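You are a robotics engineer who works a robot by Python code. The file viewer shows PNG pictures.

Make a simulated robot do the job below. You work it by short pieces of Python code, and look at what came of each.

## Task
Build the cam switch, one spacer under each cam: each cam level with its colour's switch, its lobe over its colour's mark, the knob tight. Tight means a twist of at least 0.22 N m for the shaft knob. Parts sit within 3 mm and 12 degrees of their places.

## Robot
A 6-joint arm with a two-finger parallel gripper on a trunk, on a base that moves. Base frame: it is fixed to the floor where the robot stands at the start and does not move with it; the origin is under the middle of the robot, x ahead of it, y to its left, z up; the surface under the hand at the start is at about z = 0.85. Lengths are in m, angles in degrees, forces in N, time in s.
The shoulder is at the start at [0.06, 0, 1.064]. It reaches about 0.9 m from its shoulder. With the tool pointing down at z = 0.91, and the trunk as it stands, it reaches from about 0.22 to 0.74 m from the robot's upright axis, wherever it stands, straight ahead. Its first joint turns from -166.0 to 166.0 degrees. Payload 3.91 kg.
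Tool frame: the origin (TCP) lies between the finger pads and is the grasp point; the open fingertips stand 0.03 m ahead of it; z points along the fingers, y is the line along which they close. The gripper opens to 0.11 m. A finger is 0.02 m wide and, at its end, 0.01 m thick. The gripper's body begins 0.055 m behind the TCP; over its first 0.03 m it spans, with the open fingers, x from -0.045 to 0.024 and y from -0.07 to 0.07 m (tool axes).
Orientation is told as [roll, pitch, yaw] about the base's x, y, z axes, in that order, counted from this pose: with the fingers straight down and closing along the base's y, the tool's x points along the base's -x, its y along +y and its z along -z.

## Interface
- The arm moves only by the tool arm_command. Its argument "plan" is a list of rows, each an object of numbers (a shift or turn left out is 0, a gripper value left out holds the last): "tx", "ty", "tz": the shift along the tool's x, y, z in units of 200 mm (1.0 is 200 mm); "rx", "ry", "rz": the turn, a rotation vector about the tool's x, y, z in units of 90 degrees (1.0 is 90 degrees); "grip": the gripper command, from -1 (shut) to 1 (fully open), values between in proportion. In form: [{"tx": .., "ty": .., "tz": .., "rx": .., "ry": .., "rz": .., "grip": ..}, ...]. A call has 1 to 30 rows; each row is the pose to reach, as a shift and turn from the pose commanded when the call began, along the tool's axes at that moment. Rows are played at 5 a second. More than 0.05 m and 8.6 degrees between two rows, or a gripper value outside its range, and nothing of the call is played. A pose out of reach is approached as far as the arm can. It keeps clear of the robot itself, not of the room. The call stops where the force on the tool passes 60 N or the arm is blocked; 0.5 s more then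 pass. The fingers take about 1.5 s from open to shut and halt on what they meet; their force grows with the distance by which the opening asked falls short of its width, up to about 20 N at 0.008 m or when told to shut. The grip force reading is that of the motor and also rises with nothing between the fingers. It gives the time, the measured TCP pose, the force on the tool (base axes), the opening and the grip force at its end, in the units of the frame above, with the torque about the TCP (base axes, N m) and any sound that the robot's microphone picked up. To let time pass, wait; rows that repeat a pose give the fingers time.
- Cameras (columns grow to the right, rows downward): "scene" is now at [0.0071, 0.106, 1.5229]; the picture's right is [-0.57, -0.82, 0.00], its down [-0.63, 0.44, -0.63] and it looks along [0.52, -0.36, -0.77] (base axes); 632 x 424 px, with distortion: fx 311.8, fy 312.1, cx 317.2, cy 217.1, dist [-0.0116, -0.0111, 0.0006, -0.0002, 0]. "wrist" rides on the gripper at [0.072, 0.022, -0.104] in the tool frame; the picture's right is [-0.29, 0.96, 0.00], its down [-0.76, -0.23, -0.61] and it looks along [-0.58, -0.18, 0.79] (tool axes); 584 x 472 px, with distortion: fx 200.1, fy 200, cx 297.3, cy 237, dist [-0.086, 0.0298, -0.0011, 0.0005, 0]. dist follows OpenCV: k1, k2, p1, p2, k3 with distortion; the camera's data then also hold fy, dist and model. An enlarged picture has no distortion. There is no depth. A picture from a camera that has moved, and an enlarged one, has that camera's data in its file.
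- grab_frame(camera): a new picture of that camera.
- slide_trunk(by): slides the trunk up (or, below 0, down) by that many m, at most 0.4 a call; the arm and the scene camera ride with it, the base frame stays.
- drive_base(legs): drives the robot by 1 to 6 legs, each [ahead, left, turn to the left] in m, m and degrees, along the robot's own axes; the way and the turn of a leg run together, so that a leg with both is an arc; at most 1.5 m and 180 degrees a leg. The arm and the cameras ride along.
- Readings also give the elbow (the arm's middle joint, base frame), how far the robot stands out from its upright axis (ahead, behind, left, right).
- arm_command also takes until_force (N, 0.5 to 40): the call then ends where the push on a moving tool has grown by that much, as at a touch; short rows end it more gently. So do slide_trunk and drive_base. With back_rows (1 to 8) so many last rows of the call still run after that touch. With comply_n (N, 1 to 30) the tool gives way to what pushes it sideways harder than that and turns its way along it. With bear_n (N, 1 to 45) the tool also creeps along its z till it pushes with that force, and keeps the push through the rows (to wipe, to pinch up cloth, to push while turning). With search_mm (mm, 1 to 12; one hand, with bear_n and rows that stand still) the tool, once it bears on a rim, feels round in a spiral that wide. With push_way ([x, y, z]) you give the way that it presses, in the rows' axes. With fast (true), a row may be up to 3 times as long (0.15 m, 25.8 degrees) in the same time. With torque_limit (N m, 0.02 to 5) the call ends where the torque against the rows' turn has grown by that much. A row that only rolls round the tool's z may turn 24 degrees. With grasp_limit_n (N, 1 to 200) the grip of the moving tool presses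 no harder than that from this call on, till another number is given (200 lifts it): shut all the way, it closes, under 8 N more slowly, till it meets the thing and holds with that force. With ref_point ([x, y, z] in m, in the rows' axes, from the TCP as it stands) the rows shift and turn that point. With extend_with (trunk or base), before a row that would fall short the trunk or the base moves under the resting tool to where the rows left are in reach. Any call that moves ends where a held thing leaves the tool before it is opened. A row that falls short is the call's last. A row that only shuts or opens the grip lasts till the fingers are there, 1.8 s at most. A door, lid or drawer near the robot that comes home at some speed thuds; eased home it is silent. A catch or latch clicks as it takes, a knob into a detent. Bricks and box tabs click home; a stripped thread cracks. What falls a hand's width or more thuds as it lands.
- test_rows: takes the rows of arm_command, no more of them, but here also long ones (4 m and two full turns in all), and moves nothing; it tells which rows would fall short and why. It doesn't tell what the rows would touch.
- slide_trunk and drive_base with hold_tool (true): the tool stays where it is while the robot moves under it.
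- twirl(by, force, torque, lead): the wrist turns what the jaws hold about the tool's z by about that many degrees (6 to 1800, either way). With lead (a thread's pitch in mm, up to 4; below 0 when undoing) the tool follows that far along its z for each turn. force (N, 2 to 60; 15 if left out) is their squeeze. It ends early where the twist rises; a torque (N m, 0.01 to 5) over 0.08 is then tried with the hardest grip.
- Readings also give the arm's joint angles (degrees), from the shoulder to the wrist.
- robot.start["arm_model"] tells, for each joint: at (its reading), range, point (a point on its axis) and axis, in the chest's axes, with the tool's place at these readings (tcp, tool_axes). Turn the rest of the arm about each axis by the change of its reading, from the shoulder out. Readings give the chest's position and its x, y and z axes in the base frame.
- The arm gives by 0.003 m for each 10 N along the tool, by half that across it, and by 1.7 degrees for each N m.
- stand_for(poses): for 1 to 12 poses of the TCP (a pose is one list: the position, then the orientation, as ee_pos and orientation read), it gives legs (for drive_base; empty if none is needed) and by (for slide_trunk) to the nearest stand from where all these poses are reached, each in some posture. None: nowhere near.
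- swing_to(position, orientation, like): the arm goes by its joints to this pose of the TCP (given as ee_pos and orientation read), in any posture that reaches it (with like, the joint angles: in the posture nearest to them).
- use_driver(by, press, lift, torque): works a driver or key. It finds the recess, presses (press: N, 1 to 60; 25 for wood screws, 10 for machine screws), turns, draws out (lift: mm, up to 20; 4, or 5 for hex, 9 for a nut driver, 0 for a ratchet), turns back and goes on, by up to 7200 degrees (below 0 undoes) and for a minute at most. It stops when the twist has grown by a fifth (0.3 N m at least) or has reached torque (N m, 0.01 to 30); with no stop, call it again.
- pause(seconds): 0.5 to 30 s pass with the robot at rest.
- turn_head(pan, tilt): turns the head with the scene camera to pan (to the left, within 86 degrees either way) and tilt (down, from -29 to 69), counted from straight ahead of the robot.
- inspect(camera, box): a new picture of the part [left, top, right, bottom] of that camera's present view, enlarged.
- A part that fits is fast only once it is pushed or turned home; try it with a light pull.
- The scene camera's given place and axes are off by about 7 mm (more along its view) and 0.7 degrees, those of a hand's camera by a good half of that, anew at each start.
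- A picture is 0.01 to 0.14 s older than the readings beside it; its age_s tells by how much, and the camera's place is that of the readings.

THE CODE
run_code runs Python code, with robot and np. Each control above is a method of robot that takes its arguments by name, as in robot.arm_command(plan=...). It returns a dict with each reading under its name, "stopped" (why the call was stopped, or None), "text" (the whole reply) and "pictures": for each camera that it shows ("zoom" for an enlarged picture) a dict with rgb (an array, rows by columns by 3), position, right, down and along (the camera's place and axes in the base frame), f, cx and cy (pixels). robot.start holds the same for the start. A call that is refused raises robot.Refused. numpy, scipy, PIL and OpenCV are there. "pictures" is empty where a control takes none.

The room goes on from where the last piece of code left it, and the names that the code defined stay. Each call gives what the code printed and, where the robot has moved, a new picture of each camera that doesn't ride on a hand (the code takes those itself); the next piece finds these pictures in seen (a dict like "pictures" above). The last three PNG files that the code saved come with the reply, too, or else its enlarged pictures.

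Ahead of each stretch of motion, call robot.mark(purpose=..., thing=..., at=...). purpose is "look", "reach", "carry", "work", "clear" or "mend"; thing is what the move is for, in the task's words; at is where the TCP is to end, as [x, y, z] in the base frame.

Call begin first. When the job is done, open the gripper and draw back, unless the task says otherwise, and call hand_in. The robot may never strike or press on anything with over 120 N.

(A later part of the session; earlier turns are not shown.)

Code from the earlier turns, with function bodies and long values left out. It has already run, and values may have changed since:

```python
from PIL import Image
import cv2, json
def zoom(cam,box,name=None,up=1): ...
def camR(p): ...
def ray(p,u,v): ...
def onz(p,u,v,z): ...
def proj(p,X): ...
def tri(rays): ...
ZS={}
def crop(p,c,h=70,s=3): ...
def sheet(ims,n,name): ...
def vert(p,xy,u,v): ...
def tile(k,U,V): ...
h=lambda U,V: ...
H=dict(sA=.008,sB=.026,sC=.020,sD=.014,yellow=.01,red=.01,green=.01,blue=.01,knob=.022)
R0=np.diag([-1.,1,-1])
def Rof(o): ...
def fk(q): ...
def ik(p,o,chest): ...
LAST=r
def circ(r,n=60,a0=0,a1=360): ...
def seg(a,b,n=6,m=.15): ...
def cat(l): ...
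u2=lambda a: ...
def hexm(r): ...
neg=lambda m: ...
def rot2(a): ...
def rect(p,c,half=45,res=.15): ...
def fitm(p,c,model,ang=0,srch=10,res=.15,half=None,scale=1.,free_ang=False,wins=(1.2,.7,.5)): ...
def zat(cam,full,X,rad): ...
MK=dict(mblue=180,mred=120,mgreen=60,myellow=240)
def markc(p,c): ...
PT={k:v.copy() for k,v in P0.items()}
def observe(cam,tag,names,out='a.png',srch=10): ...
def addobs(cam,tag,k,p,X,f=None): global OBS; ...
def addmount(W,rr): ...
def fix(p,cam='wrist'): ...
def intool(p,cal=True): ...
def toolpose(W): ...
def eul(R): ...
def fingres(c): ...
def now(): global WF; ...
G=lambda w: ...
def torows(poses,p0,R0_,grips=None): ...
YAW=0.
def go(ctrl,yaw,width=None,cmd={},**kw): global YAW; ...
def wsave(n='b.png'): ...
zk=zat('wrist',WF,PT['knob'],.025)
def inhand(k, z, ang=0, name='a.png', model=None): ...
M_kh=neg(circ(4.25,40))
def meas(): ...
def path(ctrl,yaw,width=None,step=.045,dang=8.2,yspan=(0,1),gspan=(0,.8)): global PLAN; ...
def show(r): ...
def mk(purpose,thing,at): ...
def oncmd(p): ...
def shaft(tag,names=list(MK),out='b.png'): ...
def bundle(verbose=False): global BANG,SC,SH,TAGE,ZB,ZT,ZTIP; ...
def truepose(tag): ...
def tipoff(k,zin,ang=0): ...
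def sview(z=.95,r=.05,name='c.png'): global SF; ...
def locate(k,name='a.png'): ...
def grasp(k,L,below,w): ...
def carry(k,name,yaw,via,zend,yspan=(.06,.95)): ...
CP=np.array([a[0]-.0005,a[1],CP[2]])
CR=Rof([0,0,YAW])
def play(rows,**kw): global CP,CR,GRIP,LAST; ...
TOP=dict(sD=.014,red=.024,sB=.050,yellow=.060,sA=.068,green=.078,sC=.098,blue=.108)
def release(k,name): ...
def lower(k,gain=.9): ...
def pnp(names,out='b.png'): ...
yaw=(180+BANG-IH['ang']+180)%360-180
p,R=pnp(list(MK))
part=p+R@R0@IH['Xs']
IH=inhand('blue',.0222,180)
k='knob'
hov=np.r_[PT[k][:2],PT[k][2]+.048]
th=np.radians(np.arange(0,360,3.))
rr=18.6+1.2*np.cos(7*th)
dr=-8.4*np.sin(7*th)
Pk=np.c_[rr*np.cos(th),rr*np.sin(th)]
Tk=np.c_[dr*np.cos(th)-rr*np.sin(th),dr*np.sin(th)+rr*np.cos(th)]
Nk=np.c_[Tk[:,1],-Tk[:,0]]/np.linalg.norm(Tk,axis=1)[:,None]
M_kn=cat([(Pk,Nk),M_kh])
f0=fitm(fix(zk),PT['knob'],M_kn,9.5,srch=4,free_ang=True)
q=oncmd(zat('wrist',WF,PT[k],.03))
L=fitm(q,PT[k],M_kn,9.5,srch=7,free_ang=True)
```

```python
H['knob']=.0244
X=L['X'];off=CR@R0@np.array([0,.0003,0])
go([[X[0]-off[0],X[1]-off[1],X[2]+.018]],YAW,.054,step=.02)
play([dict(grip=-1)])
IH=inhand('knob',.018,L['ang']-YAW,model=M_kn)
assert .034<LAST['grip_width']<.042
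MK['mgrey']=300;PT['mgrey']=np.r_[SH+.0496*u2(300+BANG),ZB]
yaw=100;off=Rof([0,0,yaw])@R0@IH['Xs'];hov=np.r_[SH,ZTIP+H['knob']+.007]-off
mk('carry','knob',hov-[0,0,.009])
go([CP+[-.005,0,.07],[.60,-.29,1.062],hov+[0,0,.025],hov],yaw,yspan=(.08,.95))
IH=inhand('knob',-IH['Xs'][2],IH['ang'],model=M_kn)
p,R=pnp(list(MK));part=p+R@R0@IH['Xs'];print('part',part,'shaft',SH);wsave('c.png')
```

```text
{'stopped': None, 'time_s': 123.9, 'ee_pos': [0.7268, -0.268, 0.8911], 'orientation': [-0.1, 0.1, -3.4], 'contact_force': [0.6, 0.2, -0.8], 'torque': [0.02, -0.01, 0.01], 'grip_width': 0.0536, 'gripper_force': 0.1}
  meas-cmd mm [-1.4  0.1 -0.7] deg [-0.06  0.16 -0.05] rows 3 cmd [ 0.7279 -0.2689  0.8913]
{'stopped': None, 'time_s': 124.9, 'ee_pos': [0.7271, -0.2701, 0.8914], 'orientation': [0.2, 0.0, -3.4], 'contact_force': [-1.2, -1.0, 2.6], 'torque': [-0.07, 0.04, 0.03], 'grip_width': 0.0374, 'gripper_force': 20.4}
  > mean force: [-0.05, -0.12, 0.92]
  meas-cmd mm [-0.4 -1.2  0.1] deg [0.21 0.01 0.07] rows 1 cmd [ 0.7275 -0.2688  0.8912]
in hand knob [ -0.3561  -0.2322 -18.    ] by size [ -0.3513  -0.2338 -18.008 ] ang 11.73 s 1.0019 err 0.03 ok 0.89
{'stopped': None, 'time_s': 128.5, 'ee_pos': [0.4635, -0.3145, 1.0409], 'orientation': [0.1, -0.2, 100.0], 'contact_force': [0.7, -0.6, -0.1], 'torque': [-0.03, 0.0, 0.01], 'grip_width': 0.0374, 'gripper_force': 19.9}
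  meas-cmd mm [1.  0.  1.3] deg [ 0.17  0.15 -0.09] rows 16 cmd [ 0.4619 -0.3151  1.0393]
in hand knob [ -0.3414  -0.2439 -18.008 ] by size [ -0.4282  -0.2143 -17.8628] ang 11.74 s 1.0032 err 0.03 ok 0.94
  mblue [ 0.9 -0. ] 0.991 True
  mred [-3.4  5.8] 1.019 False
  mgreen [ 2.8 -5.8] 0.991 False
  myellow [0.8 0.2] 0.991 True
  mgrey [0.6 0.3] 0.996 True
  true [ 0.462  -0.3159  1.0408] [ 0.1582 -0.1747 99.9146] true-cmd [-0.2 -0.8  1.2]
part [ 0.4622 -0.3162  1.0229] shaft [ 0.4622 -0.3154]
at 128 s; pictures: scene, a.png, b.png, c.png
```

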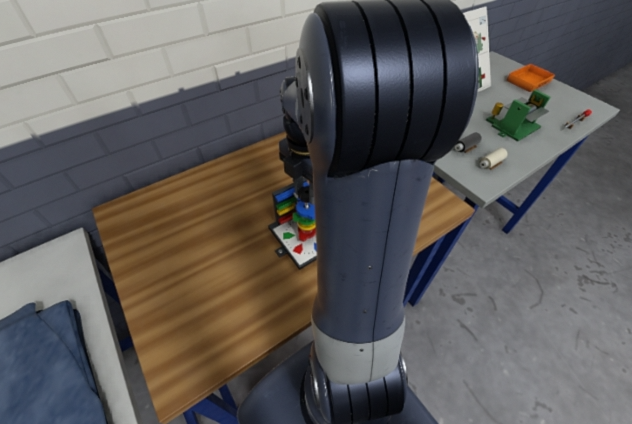

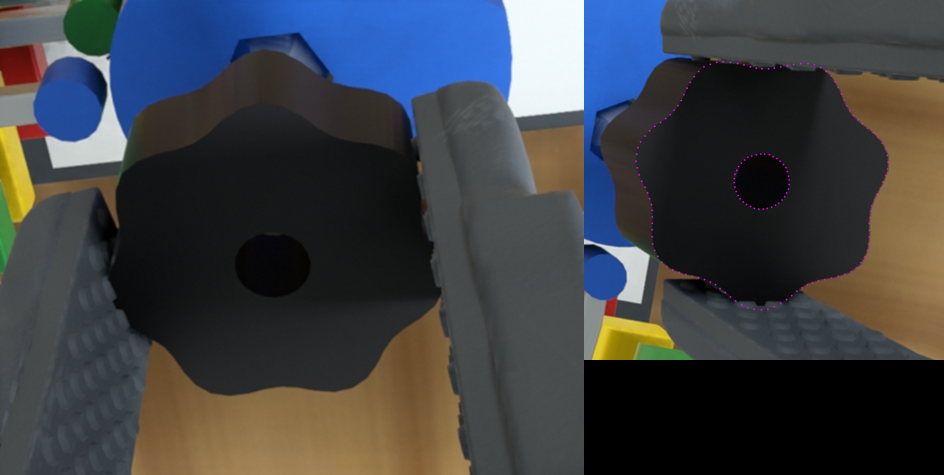

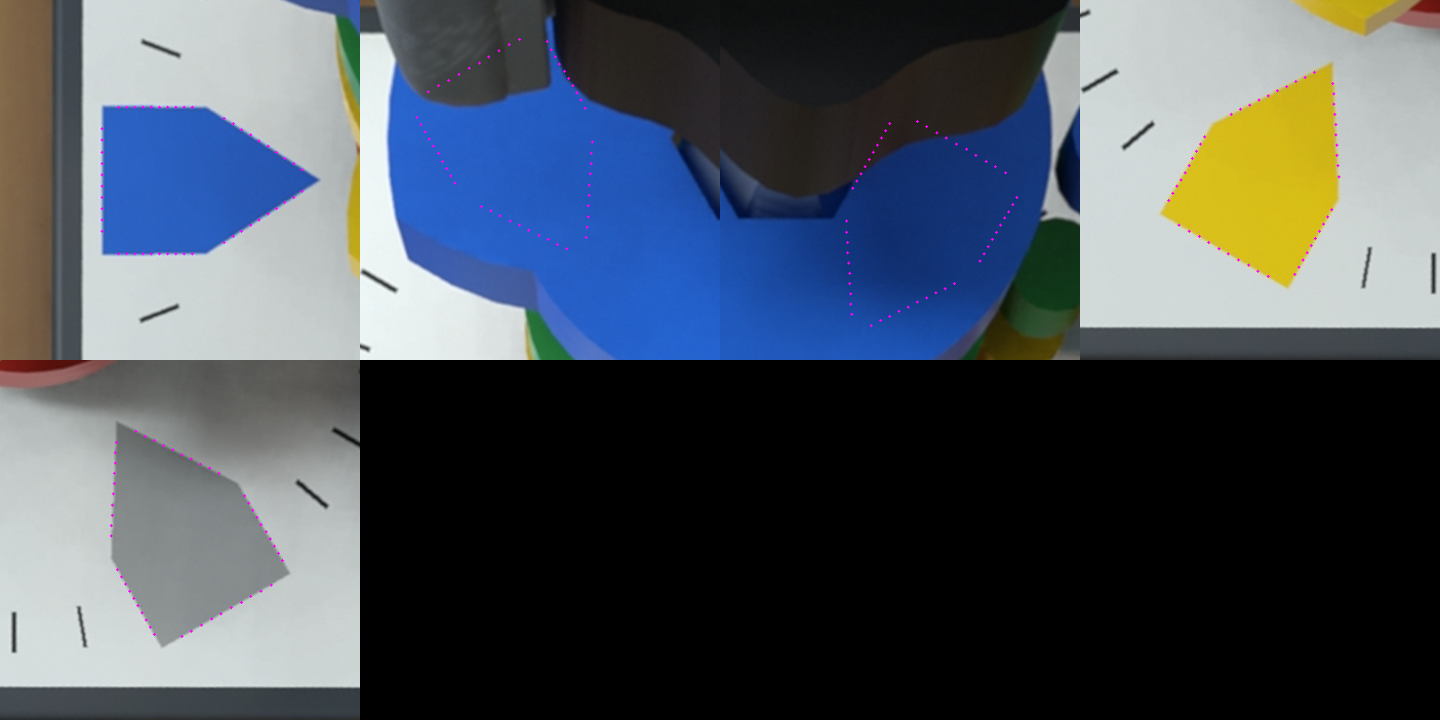

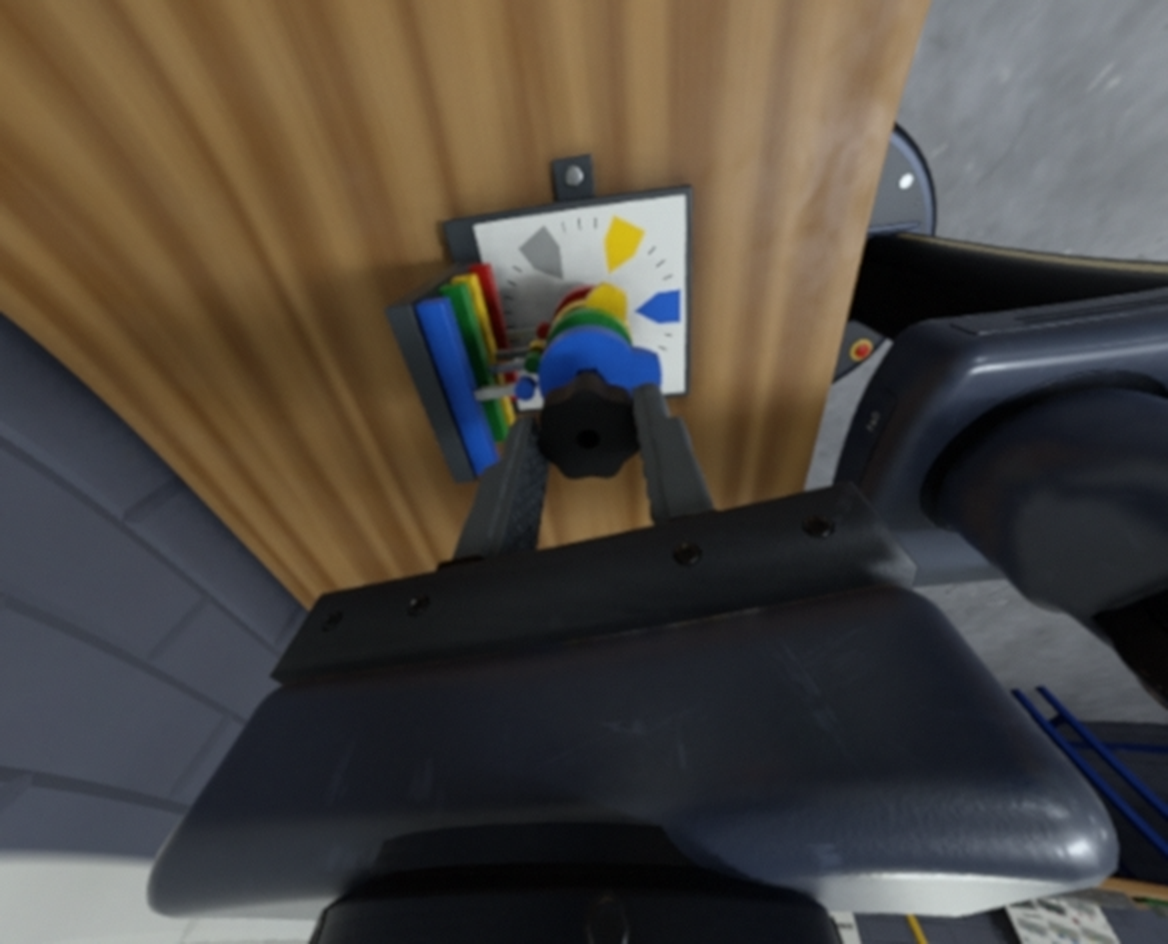

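```python
a=CP+np.r_[(SH-part[:2])*.9,0]+[.0002,0,0]
go([a+[0,0,-.004],a+[0,0,-.024]],YAW,step=.003,cmd=dict(until_force=4))
def knobstate():
    global IH,part,p,R
    IH=inhand('knob',-IH['Xs'][2],IH['ang'],model=M_kn)
    p,R=pnp(list(MK),None);part=p+R@R0@IH['Xs'];print('knob off axis mm',(part[:2]-SH)*1e3,'top over base',(part[2]-ZB)*1e3,'gap to cam',(part[2]-ZB-.108-H['knob'])*1e3)
knobstate();z=sview(.98,.03)
```

```text
{'stopped': "stopped in row 9: the force on the tool changed by as much as was asked; the commanded pose now lies on the row's line, as far along as the tool got", 'time_s': 130.7, 'ee_pos': [0.4636, -0.3146, 1.0218], 'orientation': [0.0, -0.2, 99.9], 'contact_force': [1.1, 2.7, -1.1], 'torque': [0.03, -0.17, 0.02], 'grip_width': 0.037, 'gripper_force': 18.9}
  > stopped in row 9: the force on the tool changed by as much as was asked; the commanded pose now lies on the row's line, as far along as the tool got
  meas-cmd mm [ 1.3 -0.2 -0. ] deg [ 0.22  0.01 -0.14] rows 10 cmd [ 0.4624 -0.3144  1.0222]
in hand knob [ -0.1849  -0.2106 -17.8628] by size [  0.1874  -0.337  -18.4832] ang 10.17 s 0.9970 err 0.03 ok 0.91
  mblue [0.3 0.4] 0.996 True
  mred [-1.4 -3.5] 1.028 False
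  mgreen [3.  5.8] 1.009 False
  myellow [0.4 0.5] 0.996 True
  mgrey [0.5 0.7] 1.001 True
  true [ 0.4622 -0.3155  1.022 ] [ 0.0121 -0.205  99.8447] true-cmd [-0.2 -1.1 -0.1]
knob off axis mm [0.2779 0.2225] top over base 140.183679364822 gap to cam 7.783679364822011
at 131 s; pictures: scene, a.png, c.png
```

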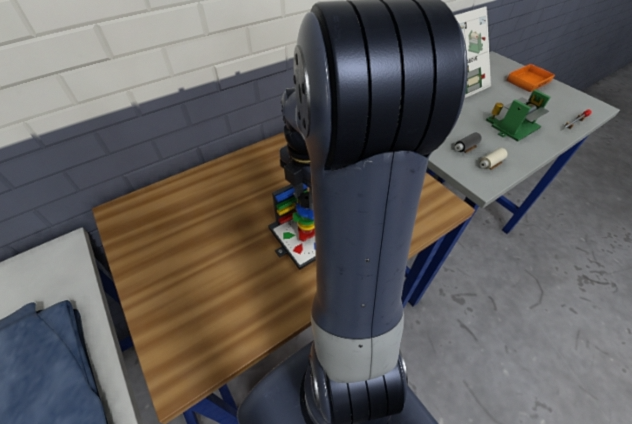

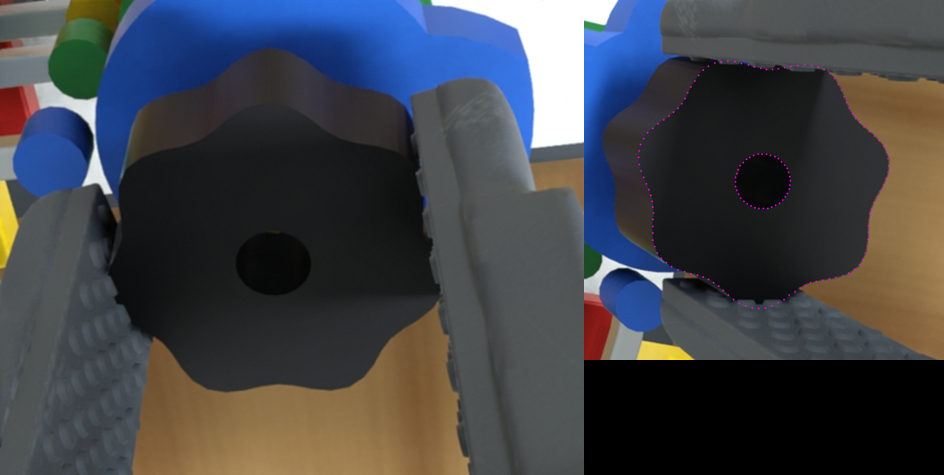

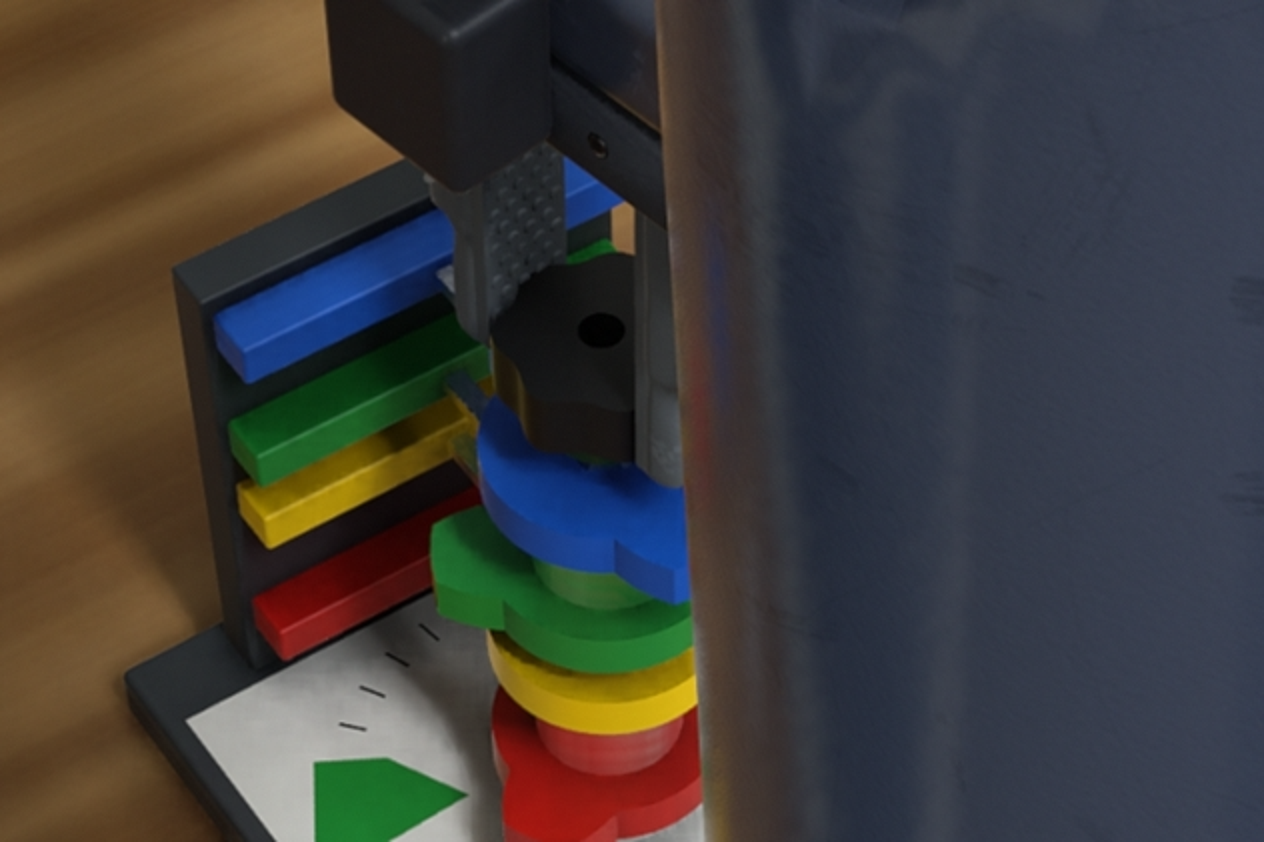

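```python
mk('work','knob',CP-[0,0,.007])
rows=[dict(rz=a/90) for a in [10,28,50,72,94,116,138,160,182,204,226,248,266,275]]
r=play(rows,bear_n=4,torque_limit=.2);print(r['joint angles'])
YAW=100-275
knobstate();z=sview(.98,.03)
```

```text
{'stopped': None, 'time_s': 134.1, 'ee_pos': [0.4629, -0.3148, 1.0217], 'orientation': [-0.1, -0.1, -175.0], 'contact_force': [1.7, 2.4, 3.8], 'torque': [0.03, 0.02, 0.03], 'grip_width': 0.037, 'gripper_force': 19.1}
  meas-cmd mm [ 0.5 -0.6 -1. ] deg [-0.    0.08  0.02] rows 14 cmd [ 0.4624 -0.3144  1.0222]
[23.5, 20.6, 0.0, 98.4, -0.1, 61.0, 151.6]
in hand knob [  0.1688  -0.3357 -18.4832] by size [ -0.0751  -0.2529 -18.0766] ang 9.67 s 1.0053 err 0.02 ok 0.92
  mblue [ 1.6 -5.9] 1.009 False
  mred [0.2 2.1] 0.99 False
  mgreen [0.1 1.8] 1.003 True
  myellow [-0.1  1.6] 1.0 True
  mgrey [0.1 1.5] 1.003 True
  true [ 0.4624 -0.316   1.0212] [   0.0161   -0.1    -174.9441] true-cmd [ 0.  -1.5 -0.9]
knob off axis mm [ 0.1987 -0.2749] top over base 139.77826319065178 gap to cam 7.3782631906517855
at 134 s; pictures: scene, a.png, c.png
```

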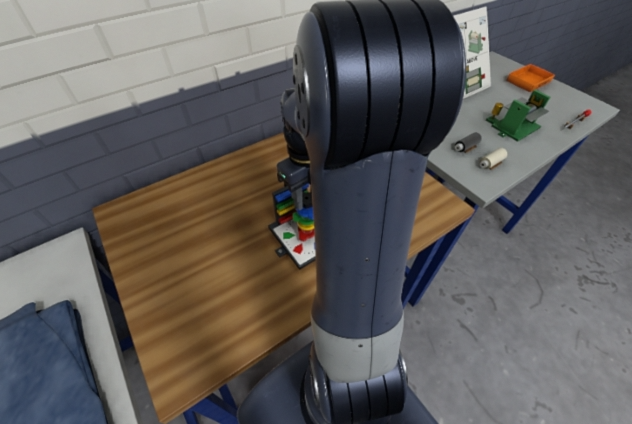

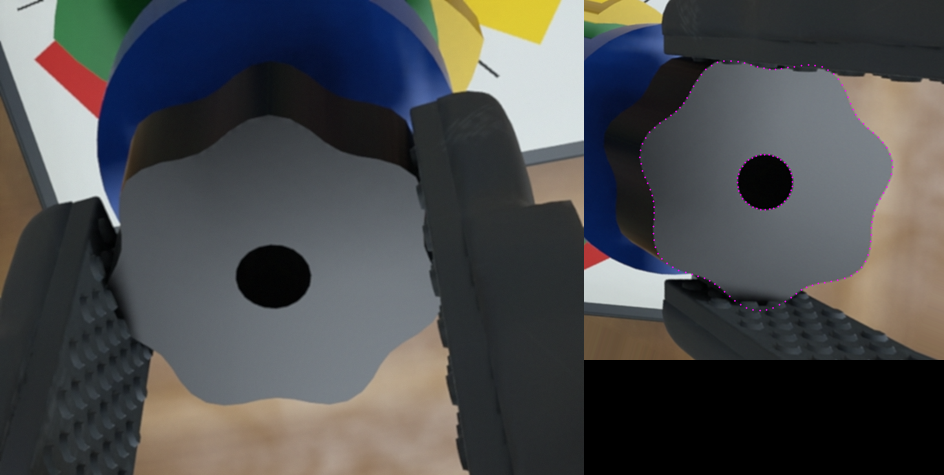

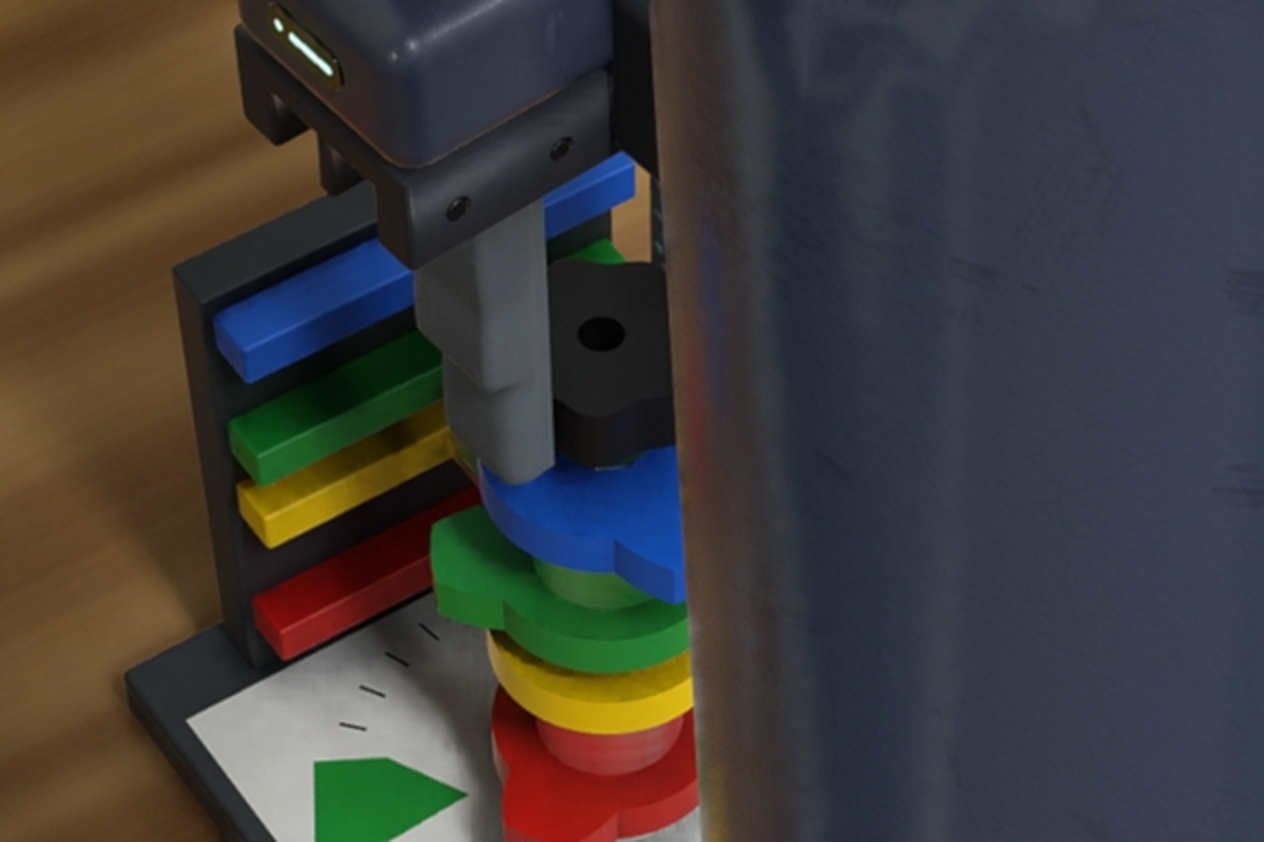

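```python
def knobscene(z):
    q=fix(z,'scene');f=fitm(q,np.r_[SH,ZB+.136],M_kh,srch=7,res=.1);u=proj(q,f['X']);return round((vert(q,SH,*u)-ZB)*1e3,2),round(f['s'],3)
print('before',knobscene(z))
LAST=robot.twirl(by=1800,force=15,torque=.33,lead=1.25);print(LAST['text'])
CP,CR=meas();z=sview(.98,.03);print('after',knobscene(z));wsave('b.png')
```

```text
before (np.float64(139.39), np.float64(1.004))
time_s: 194.8
ee_pos: [0.4643, -0.3141, 1.015]
orientation: [-0.4, -0.6, -45.0]
contact_force: [-0.1, 0.9, -0.6]
mean force: [-0.99, -0.18, 0.39]
torque: [-0.04, 0.01, 0.02]
grip_width: 0.0565
gripper_force: 0.1
joint angles: [23.1, 21.1, 0.0, 99.1, -0.7, 59.3, 22.4]
elbow: [0.2079, -0.2072, 1.4154]
trunk travel left (down, up): [-0.504, 0.086]
robot x, y, heading: [0.0536, -0.166, 0.1]
stands out: [0.466, 0.296, 0.296, 0.296]
chest position: [0.0543, -0.1652, 1.0638]
chest axes: [[1.0, 0.0026, -0.0005], [-0.0026, 1.0, -0.0001], [0.0004, 0.0001, 1.0]]
head pan, tilt: [-35.0, 50.8]
fingers rolled: 1224.0
strokes: 10
stopped: the twist at the wrist rose to the torque asked for
after (np.float64(135.31), np.float64(0.997))
at 195 s; pictures: scene, c.png, b.png
```

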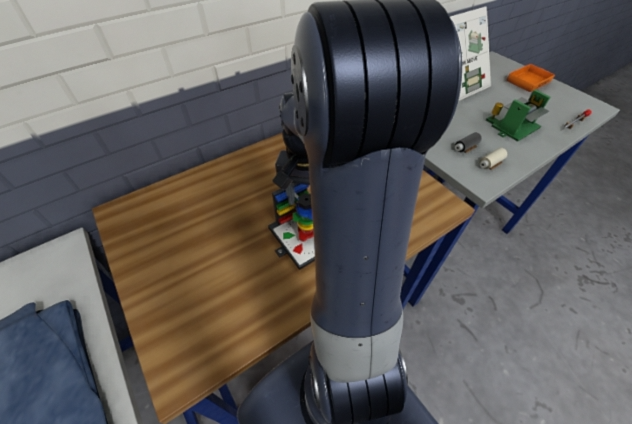

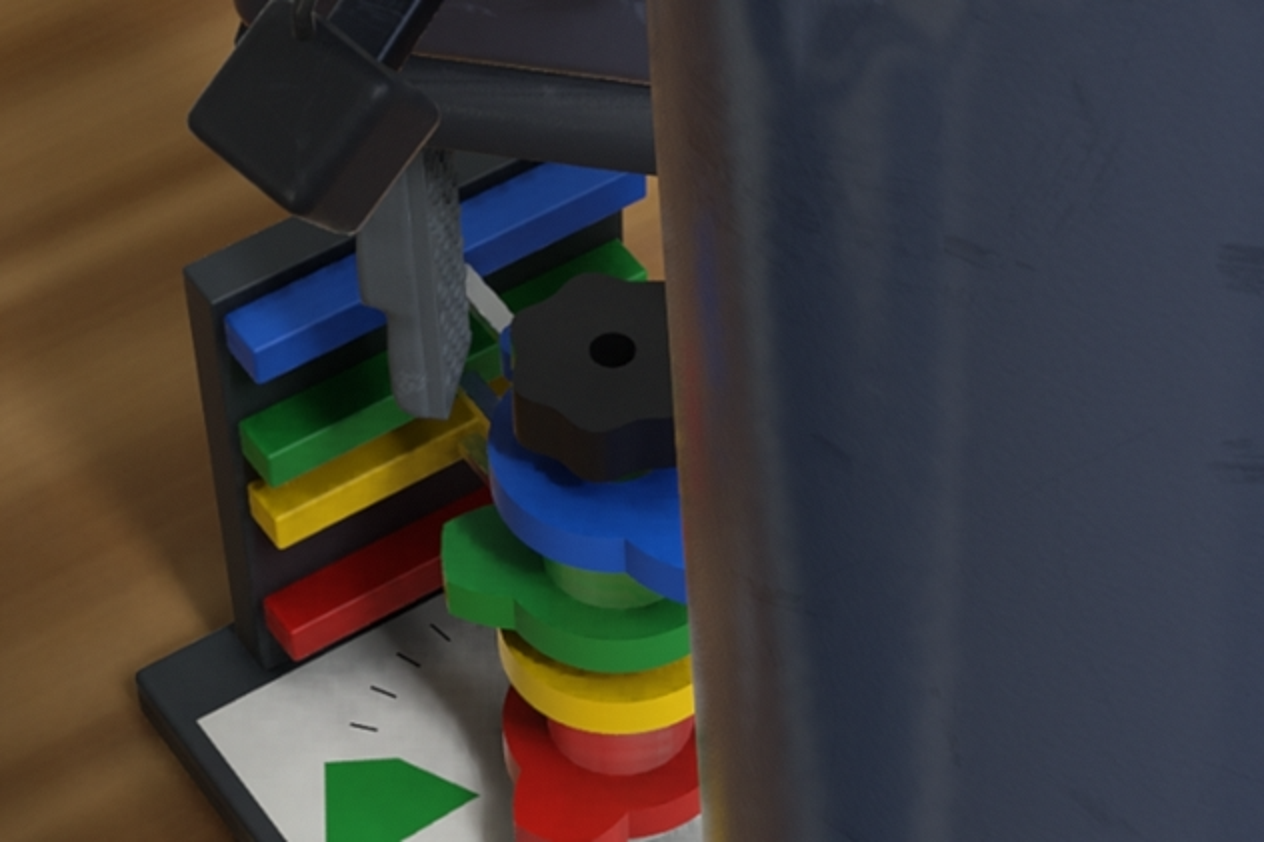

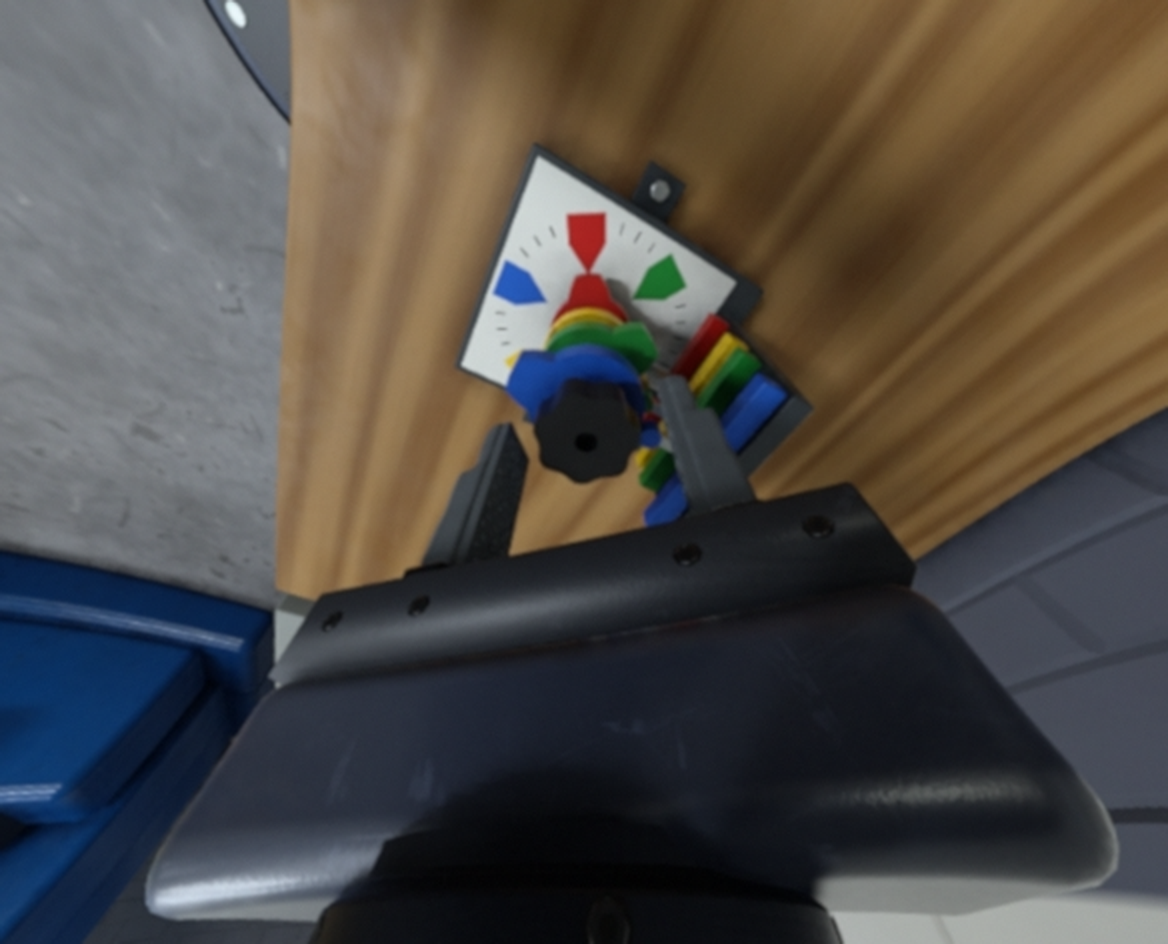

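```python
q=fix(z,'scene')
f=fitm(q,np.r_[SH,ZB+.109],circ(24,50,55,150),srch=3);print('blue top',(vert(q,SH,*proj(q,f['X']))-ZB)*1e3,f['s'],f['err'])
im=cv2.resize((255*(z['rgb']/255.)**.55).astype('uint8'),None,fx=6,fy=6,interpolation=cv2.INTER_CUBIC)
c=((proj(q,np.r_[SH,ZB+.115])+.5)*6).astype(int)
Image.fromarray(im[c[1]-500:c[1]+500,c[0]-500:c[0]+500]).save('a.png');OFF=c-500
q0=fix(ZS['knob'],'scene');im=cv2.resize((255*(q0['rgb']/255.)**.55).astype('uint8'),None,fx=8,fy=8,interpolation=cv2.INTER_CUBIC)
c=((proj(q0,PT['knob']-[0,0,.012])+.5)*8).astype(int);OFF0=c-400
Image.fromarray(im[c[1]-400:c[1]+400,c[0]-400:c[0]+400]).save('b.png')
```

```text
blue top 110.63351257540165 0.9959500013522204 0.0645152041475286
at 195 s; pictures: a.png, b.png
```

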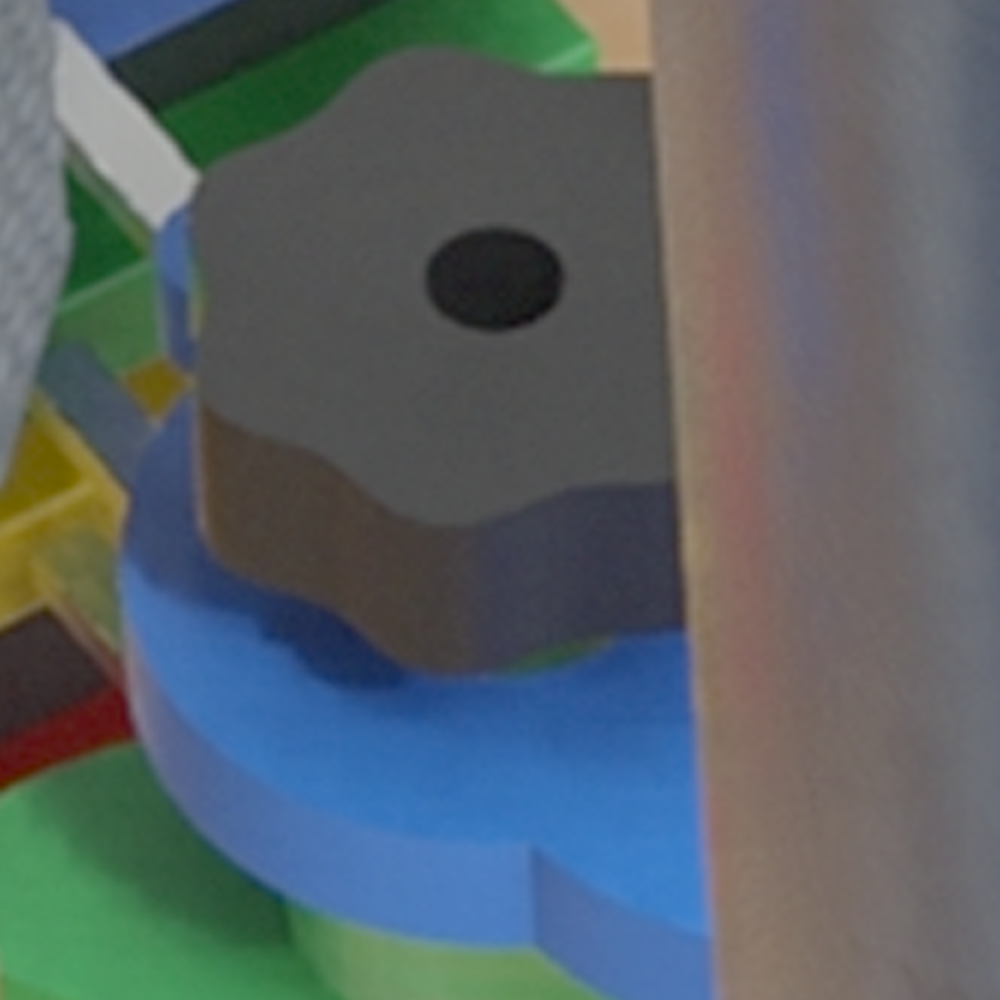

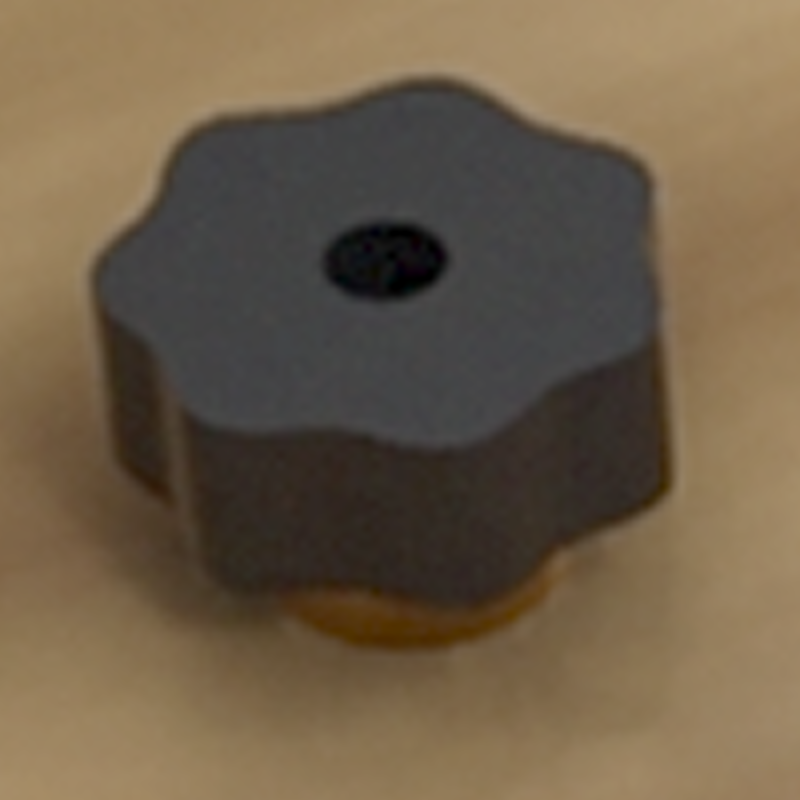

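```python
YAW=-45;GRIP=G(.0565)
end=[.41,-.41,1.17];mk('clear','knob',end)
go([[*CP[:2],1.09],end],-20,.11,yspan=(.3,1),gspan=(.2,.9))
z=sview(.935,.055);q=fix(z,'scene')
im=cv2.resize(z['rgb'],None,fx=2,fy=2,interpolation=cv2.INTER_CUBIC)
for k in ('red','yellow','green','blue'):
    Pm=np.vstack([circ(24,60,30,330)[0],seg((33.3,-7),(33.3,7),6,0)[0]])@rot2(MK['m'+k]).T/1e3+SH
    for u in proj(q,np.c_[Pm,np.full(len(Pm),ZB+TOP[k]+.001)]): cv2.circle(im,tuple(int(v) for v in (u+.5)*2),1,(255,255,255),-1)
    for u in proj(q,[[SH[0]+.0595,SH[1]+y,ZB+TOP[k]-.004] for y in np.linspace(-.045,.045,25)]): cv2.circle(im,tuple(int(v) for v in (u+.5)*2),1,(255,255,255),-1)
Image.fromarray(im).save('a.png')
w=zat('wrist',WF,[*SH+[.02,0],.94],.075);Image.fromarray(w['rgb']).resize((1168,950),Image.BICUBIC).save('b.png')
```

```text
{'stopped': None, 'time_s': 196.5, 'ee_pos': [0.4102, -0.4103, 1.1703], 'orientation': [-0.2, -0.1, -20.2], 'contact_force': [0.5, -0.5, 1.0], 'torque': [-0.02, 0.01, 0.01], 'grip_width': 0.11, 'gripper_force': 0.1}
  meas-cmd mm [-0.4 -0.9  0.2] deg [-0.24 -0.11 -0.2 ] rows 6 cmd [ 0.41 -0.41  1.17]
at 196 s; pictures: scene, c.png, a.png, b.png
```

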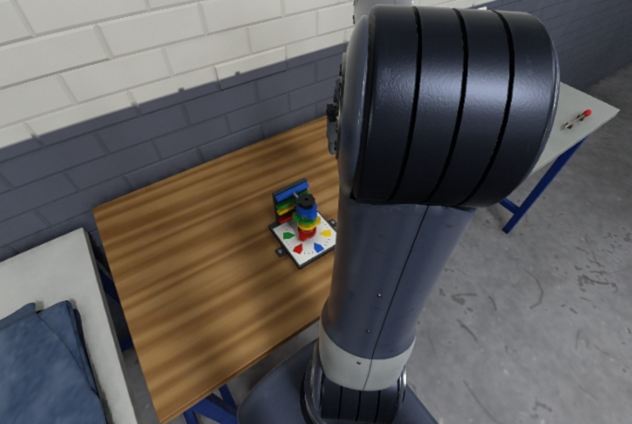

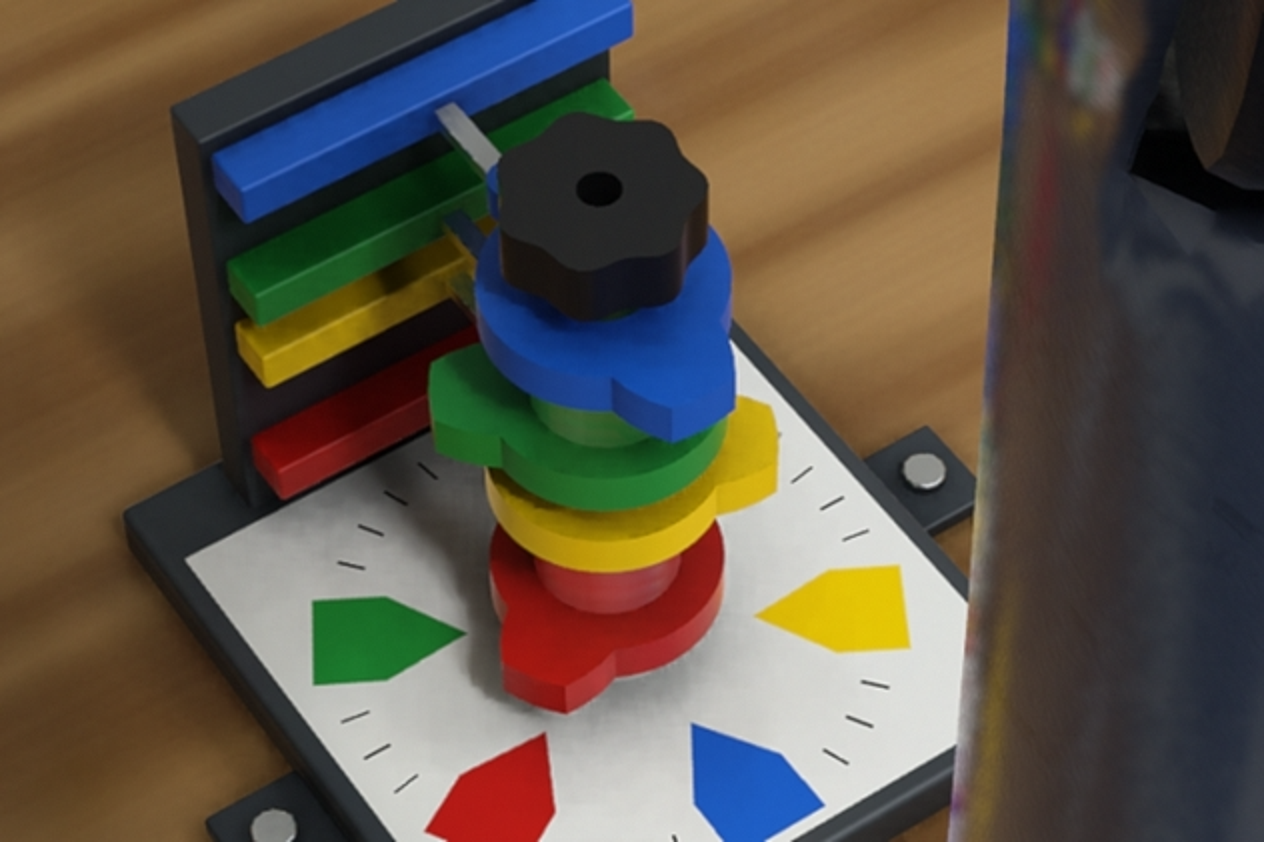

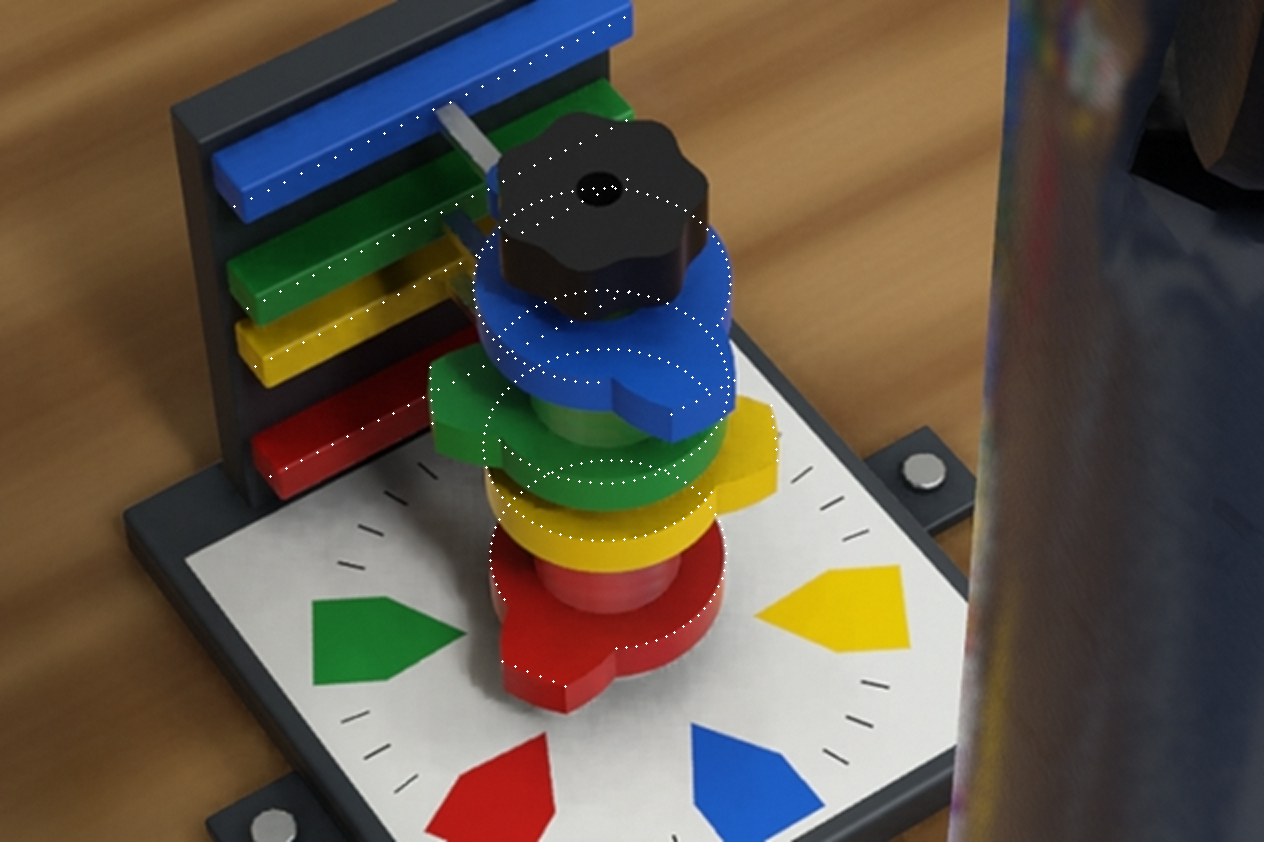

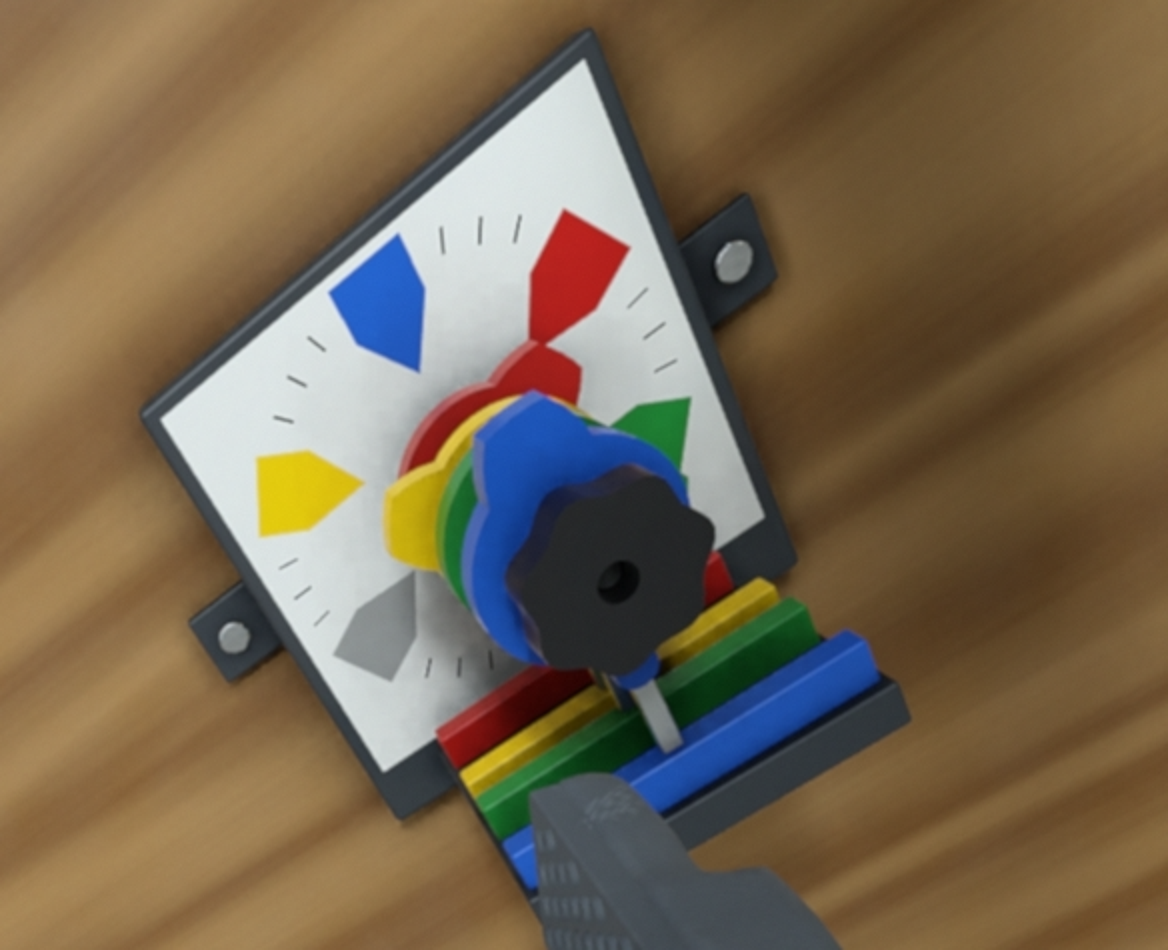

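Request:
hand_in()

```text
Handed in.
```

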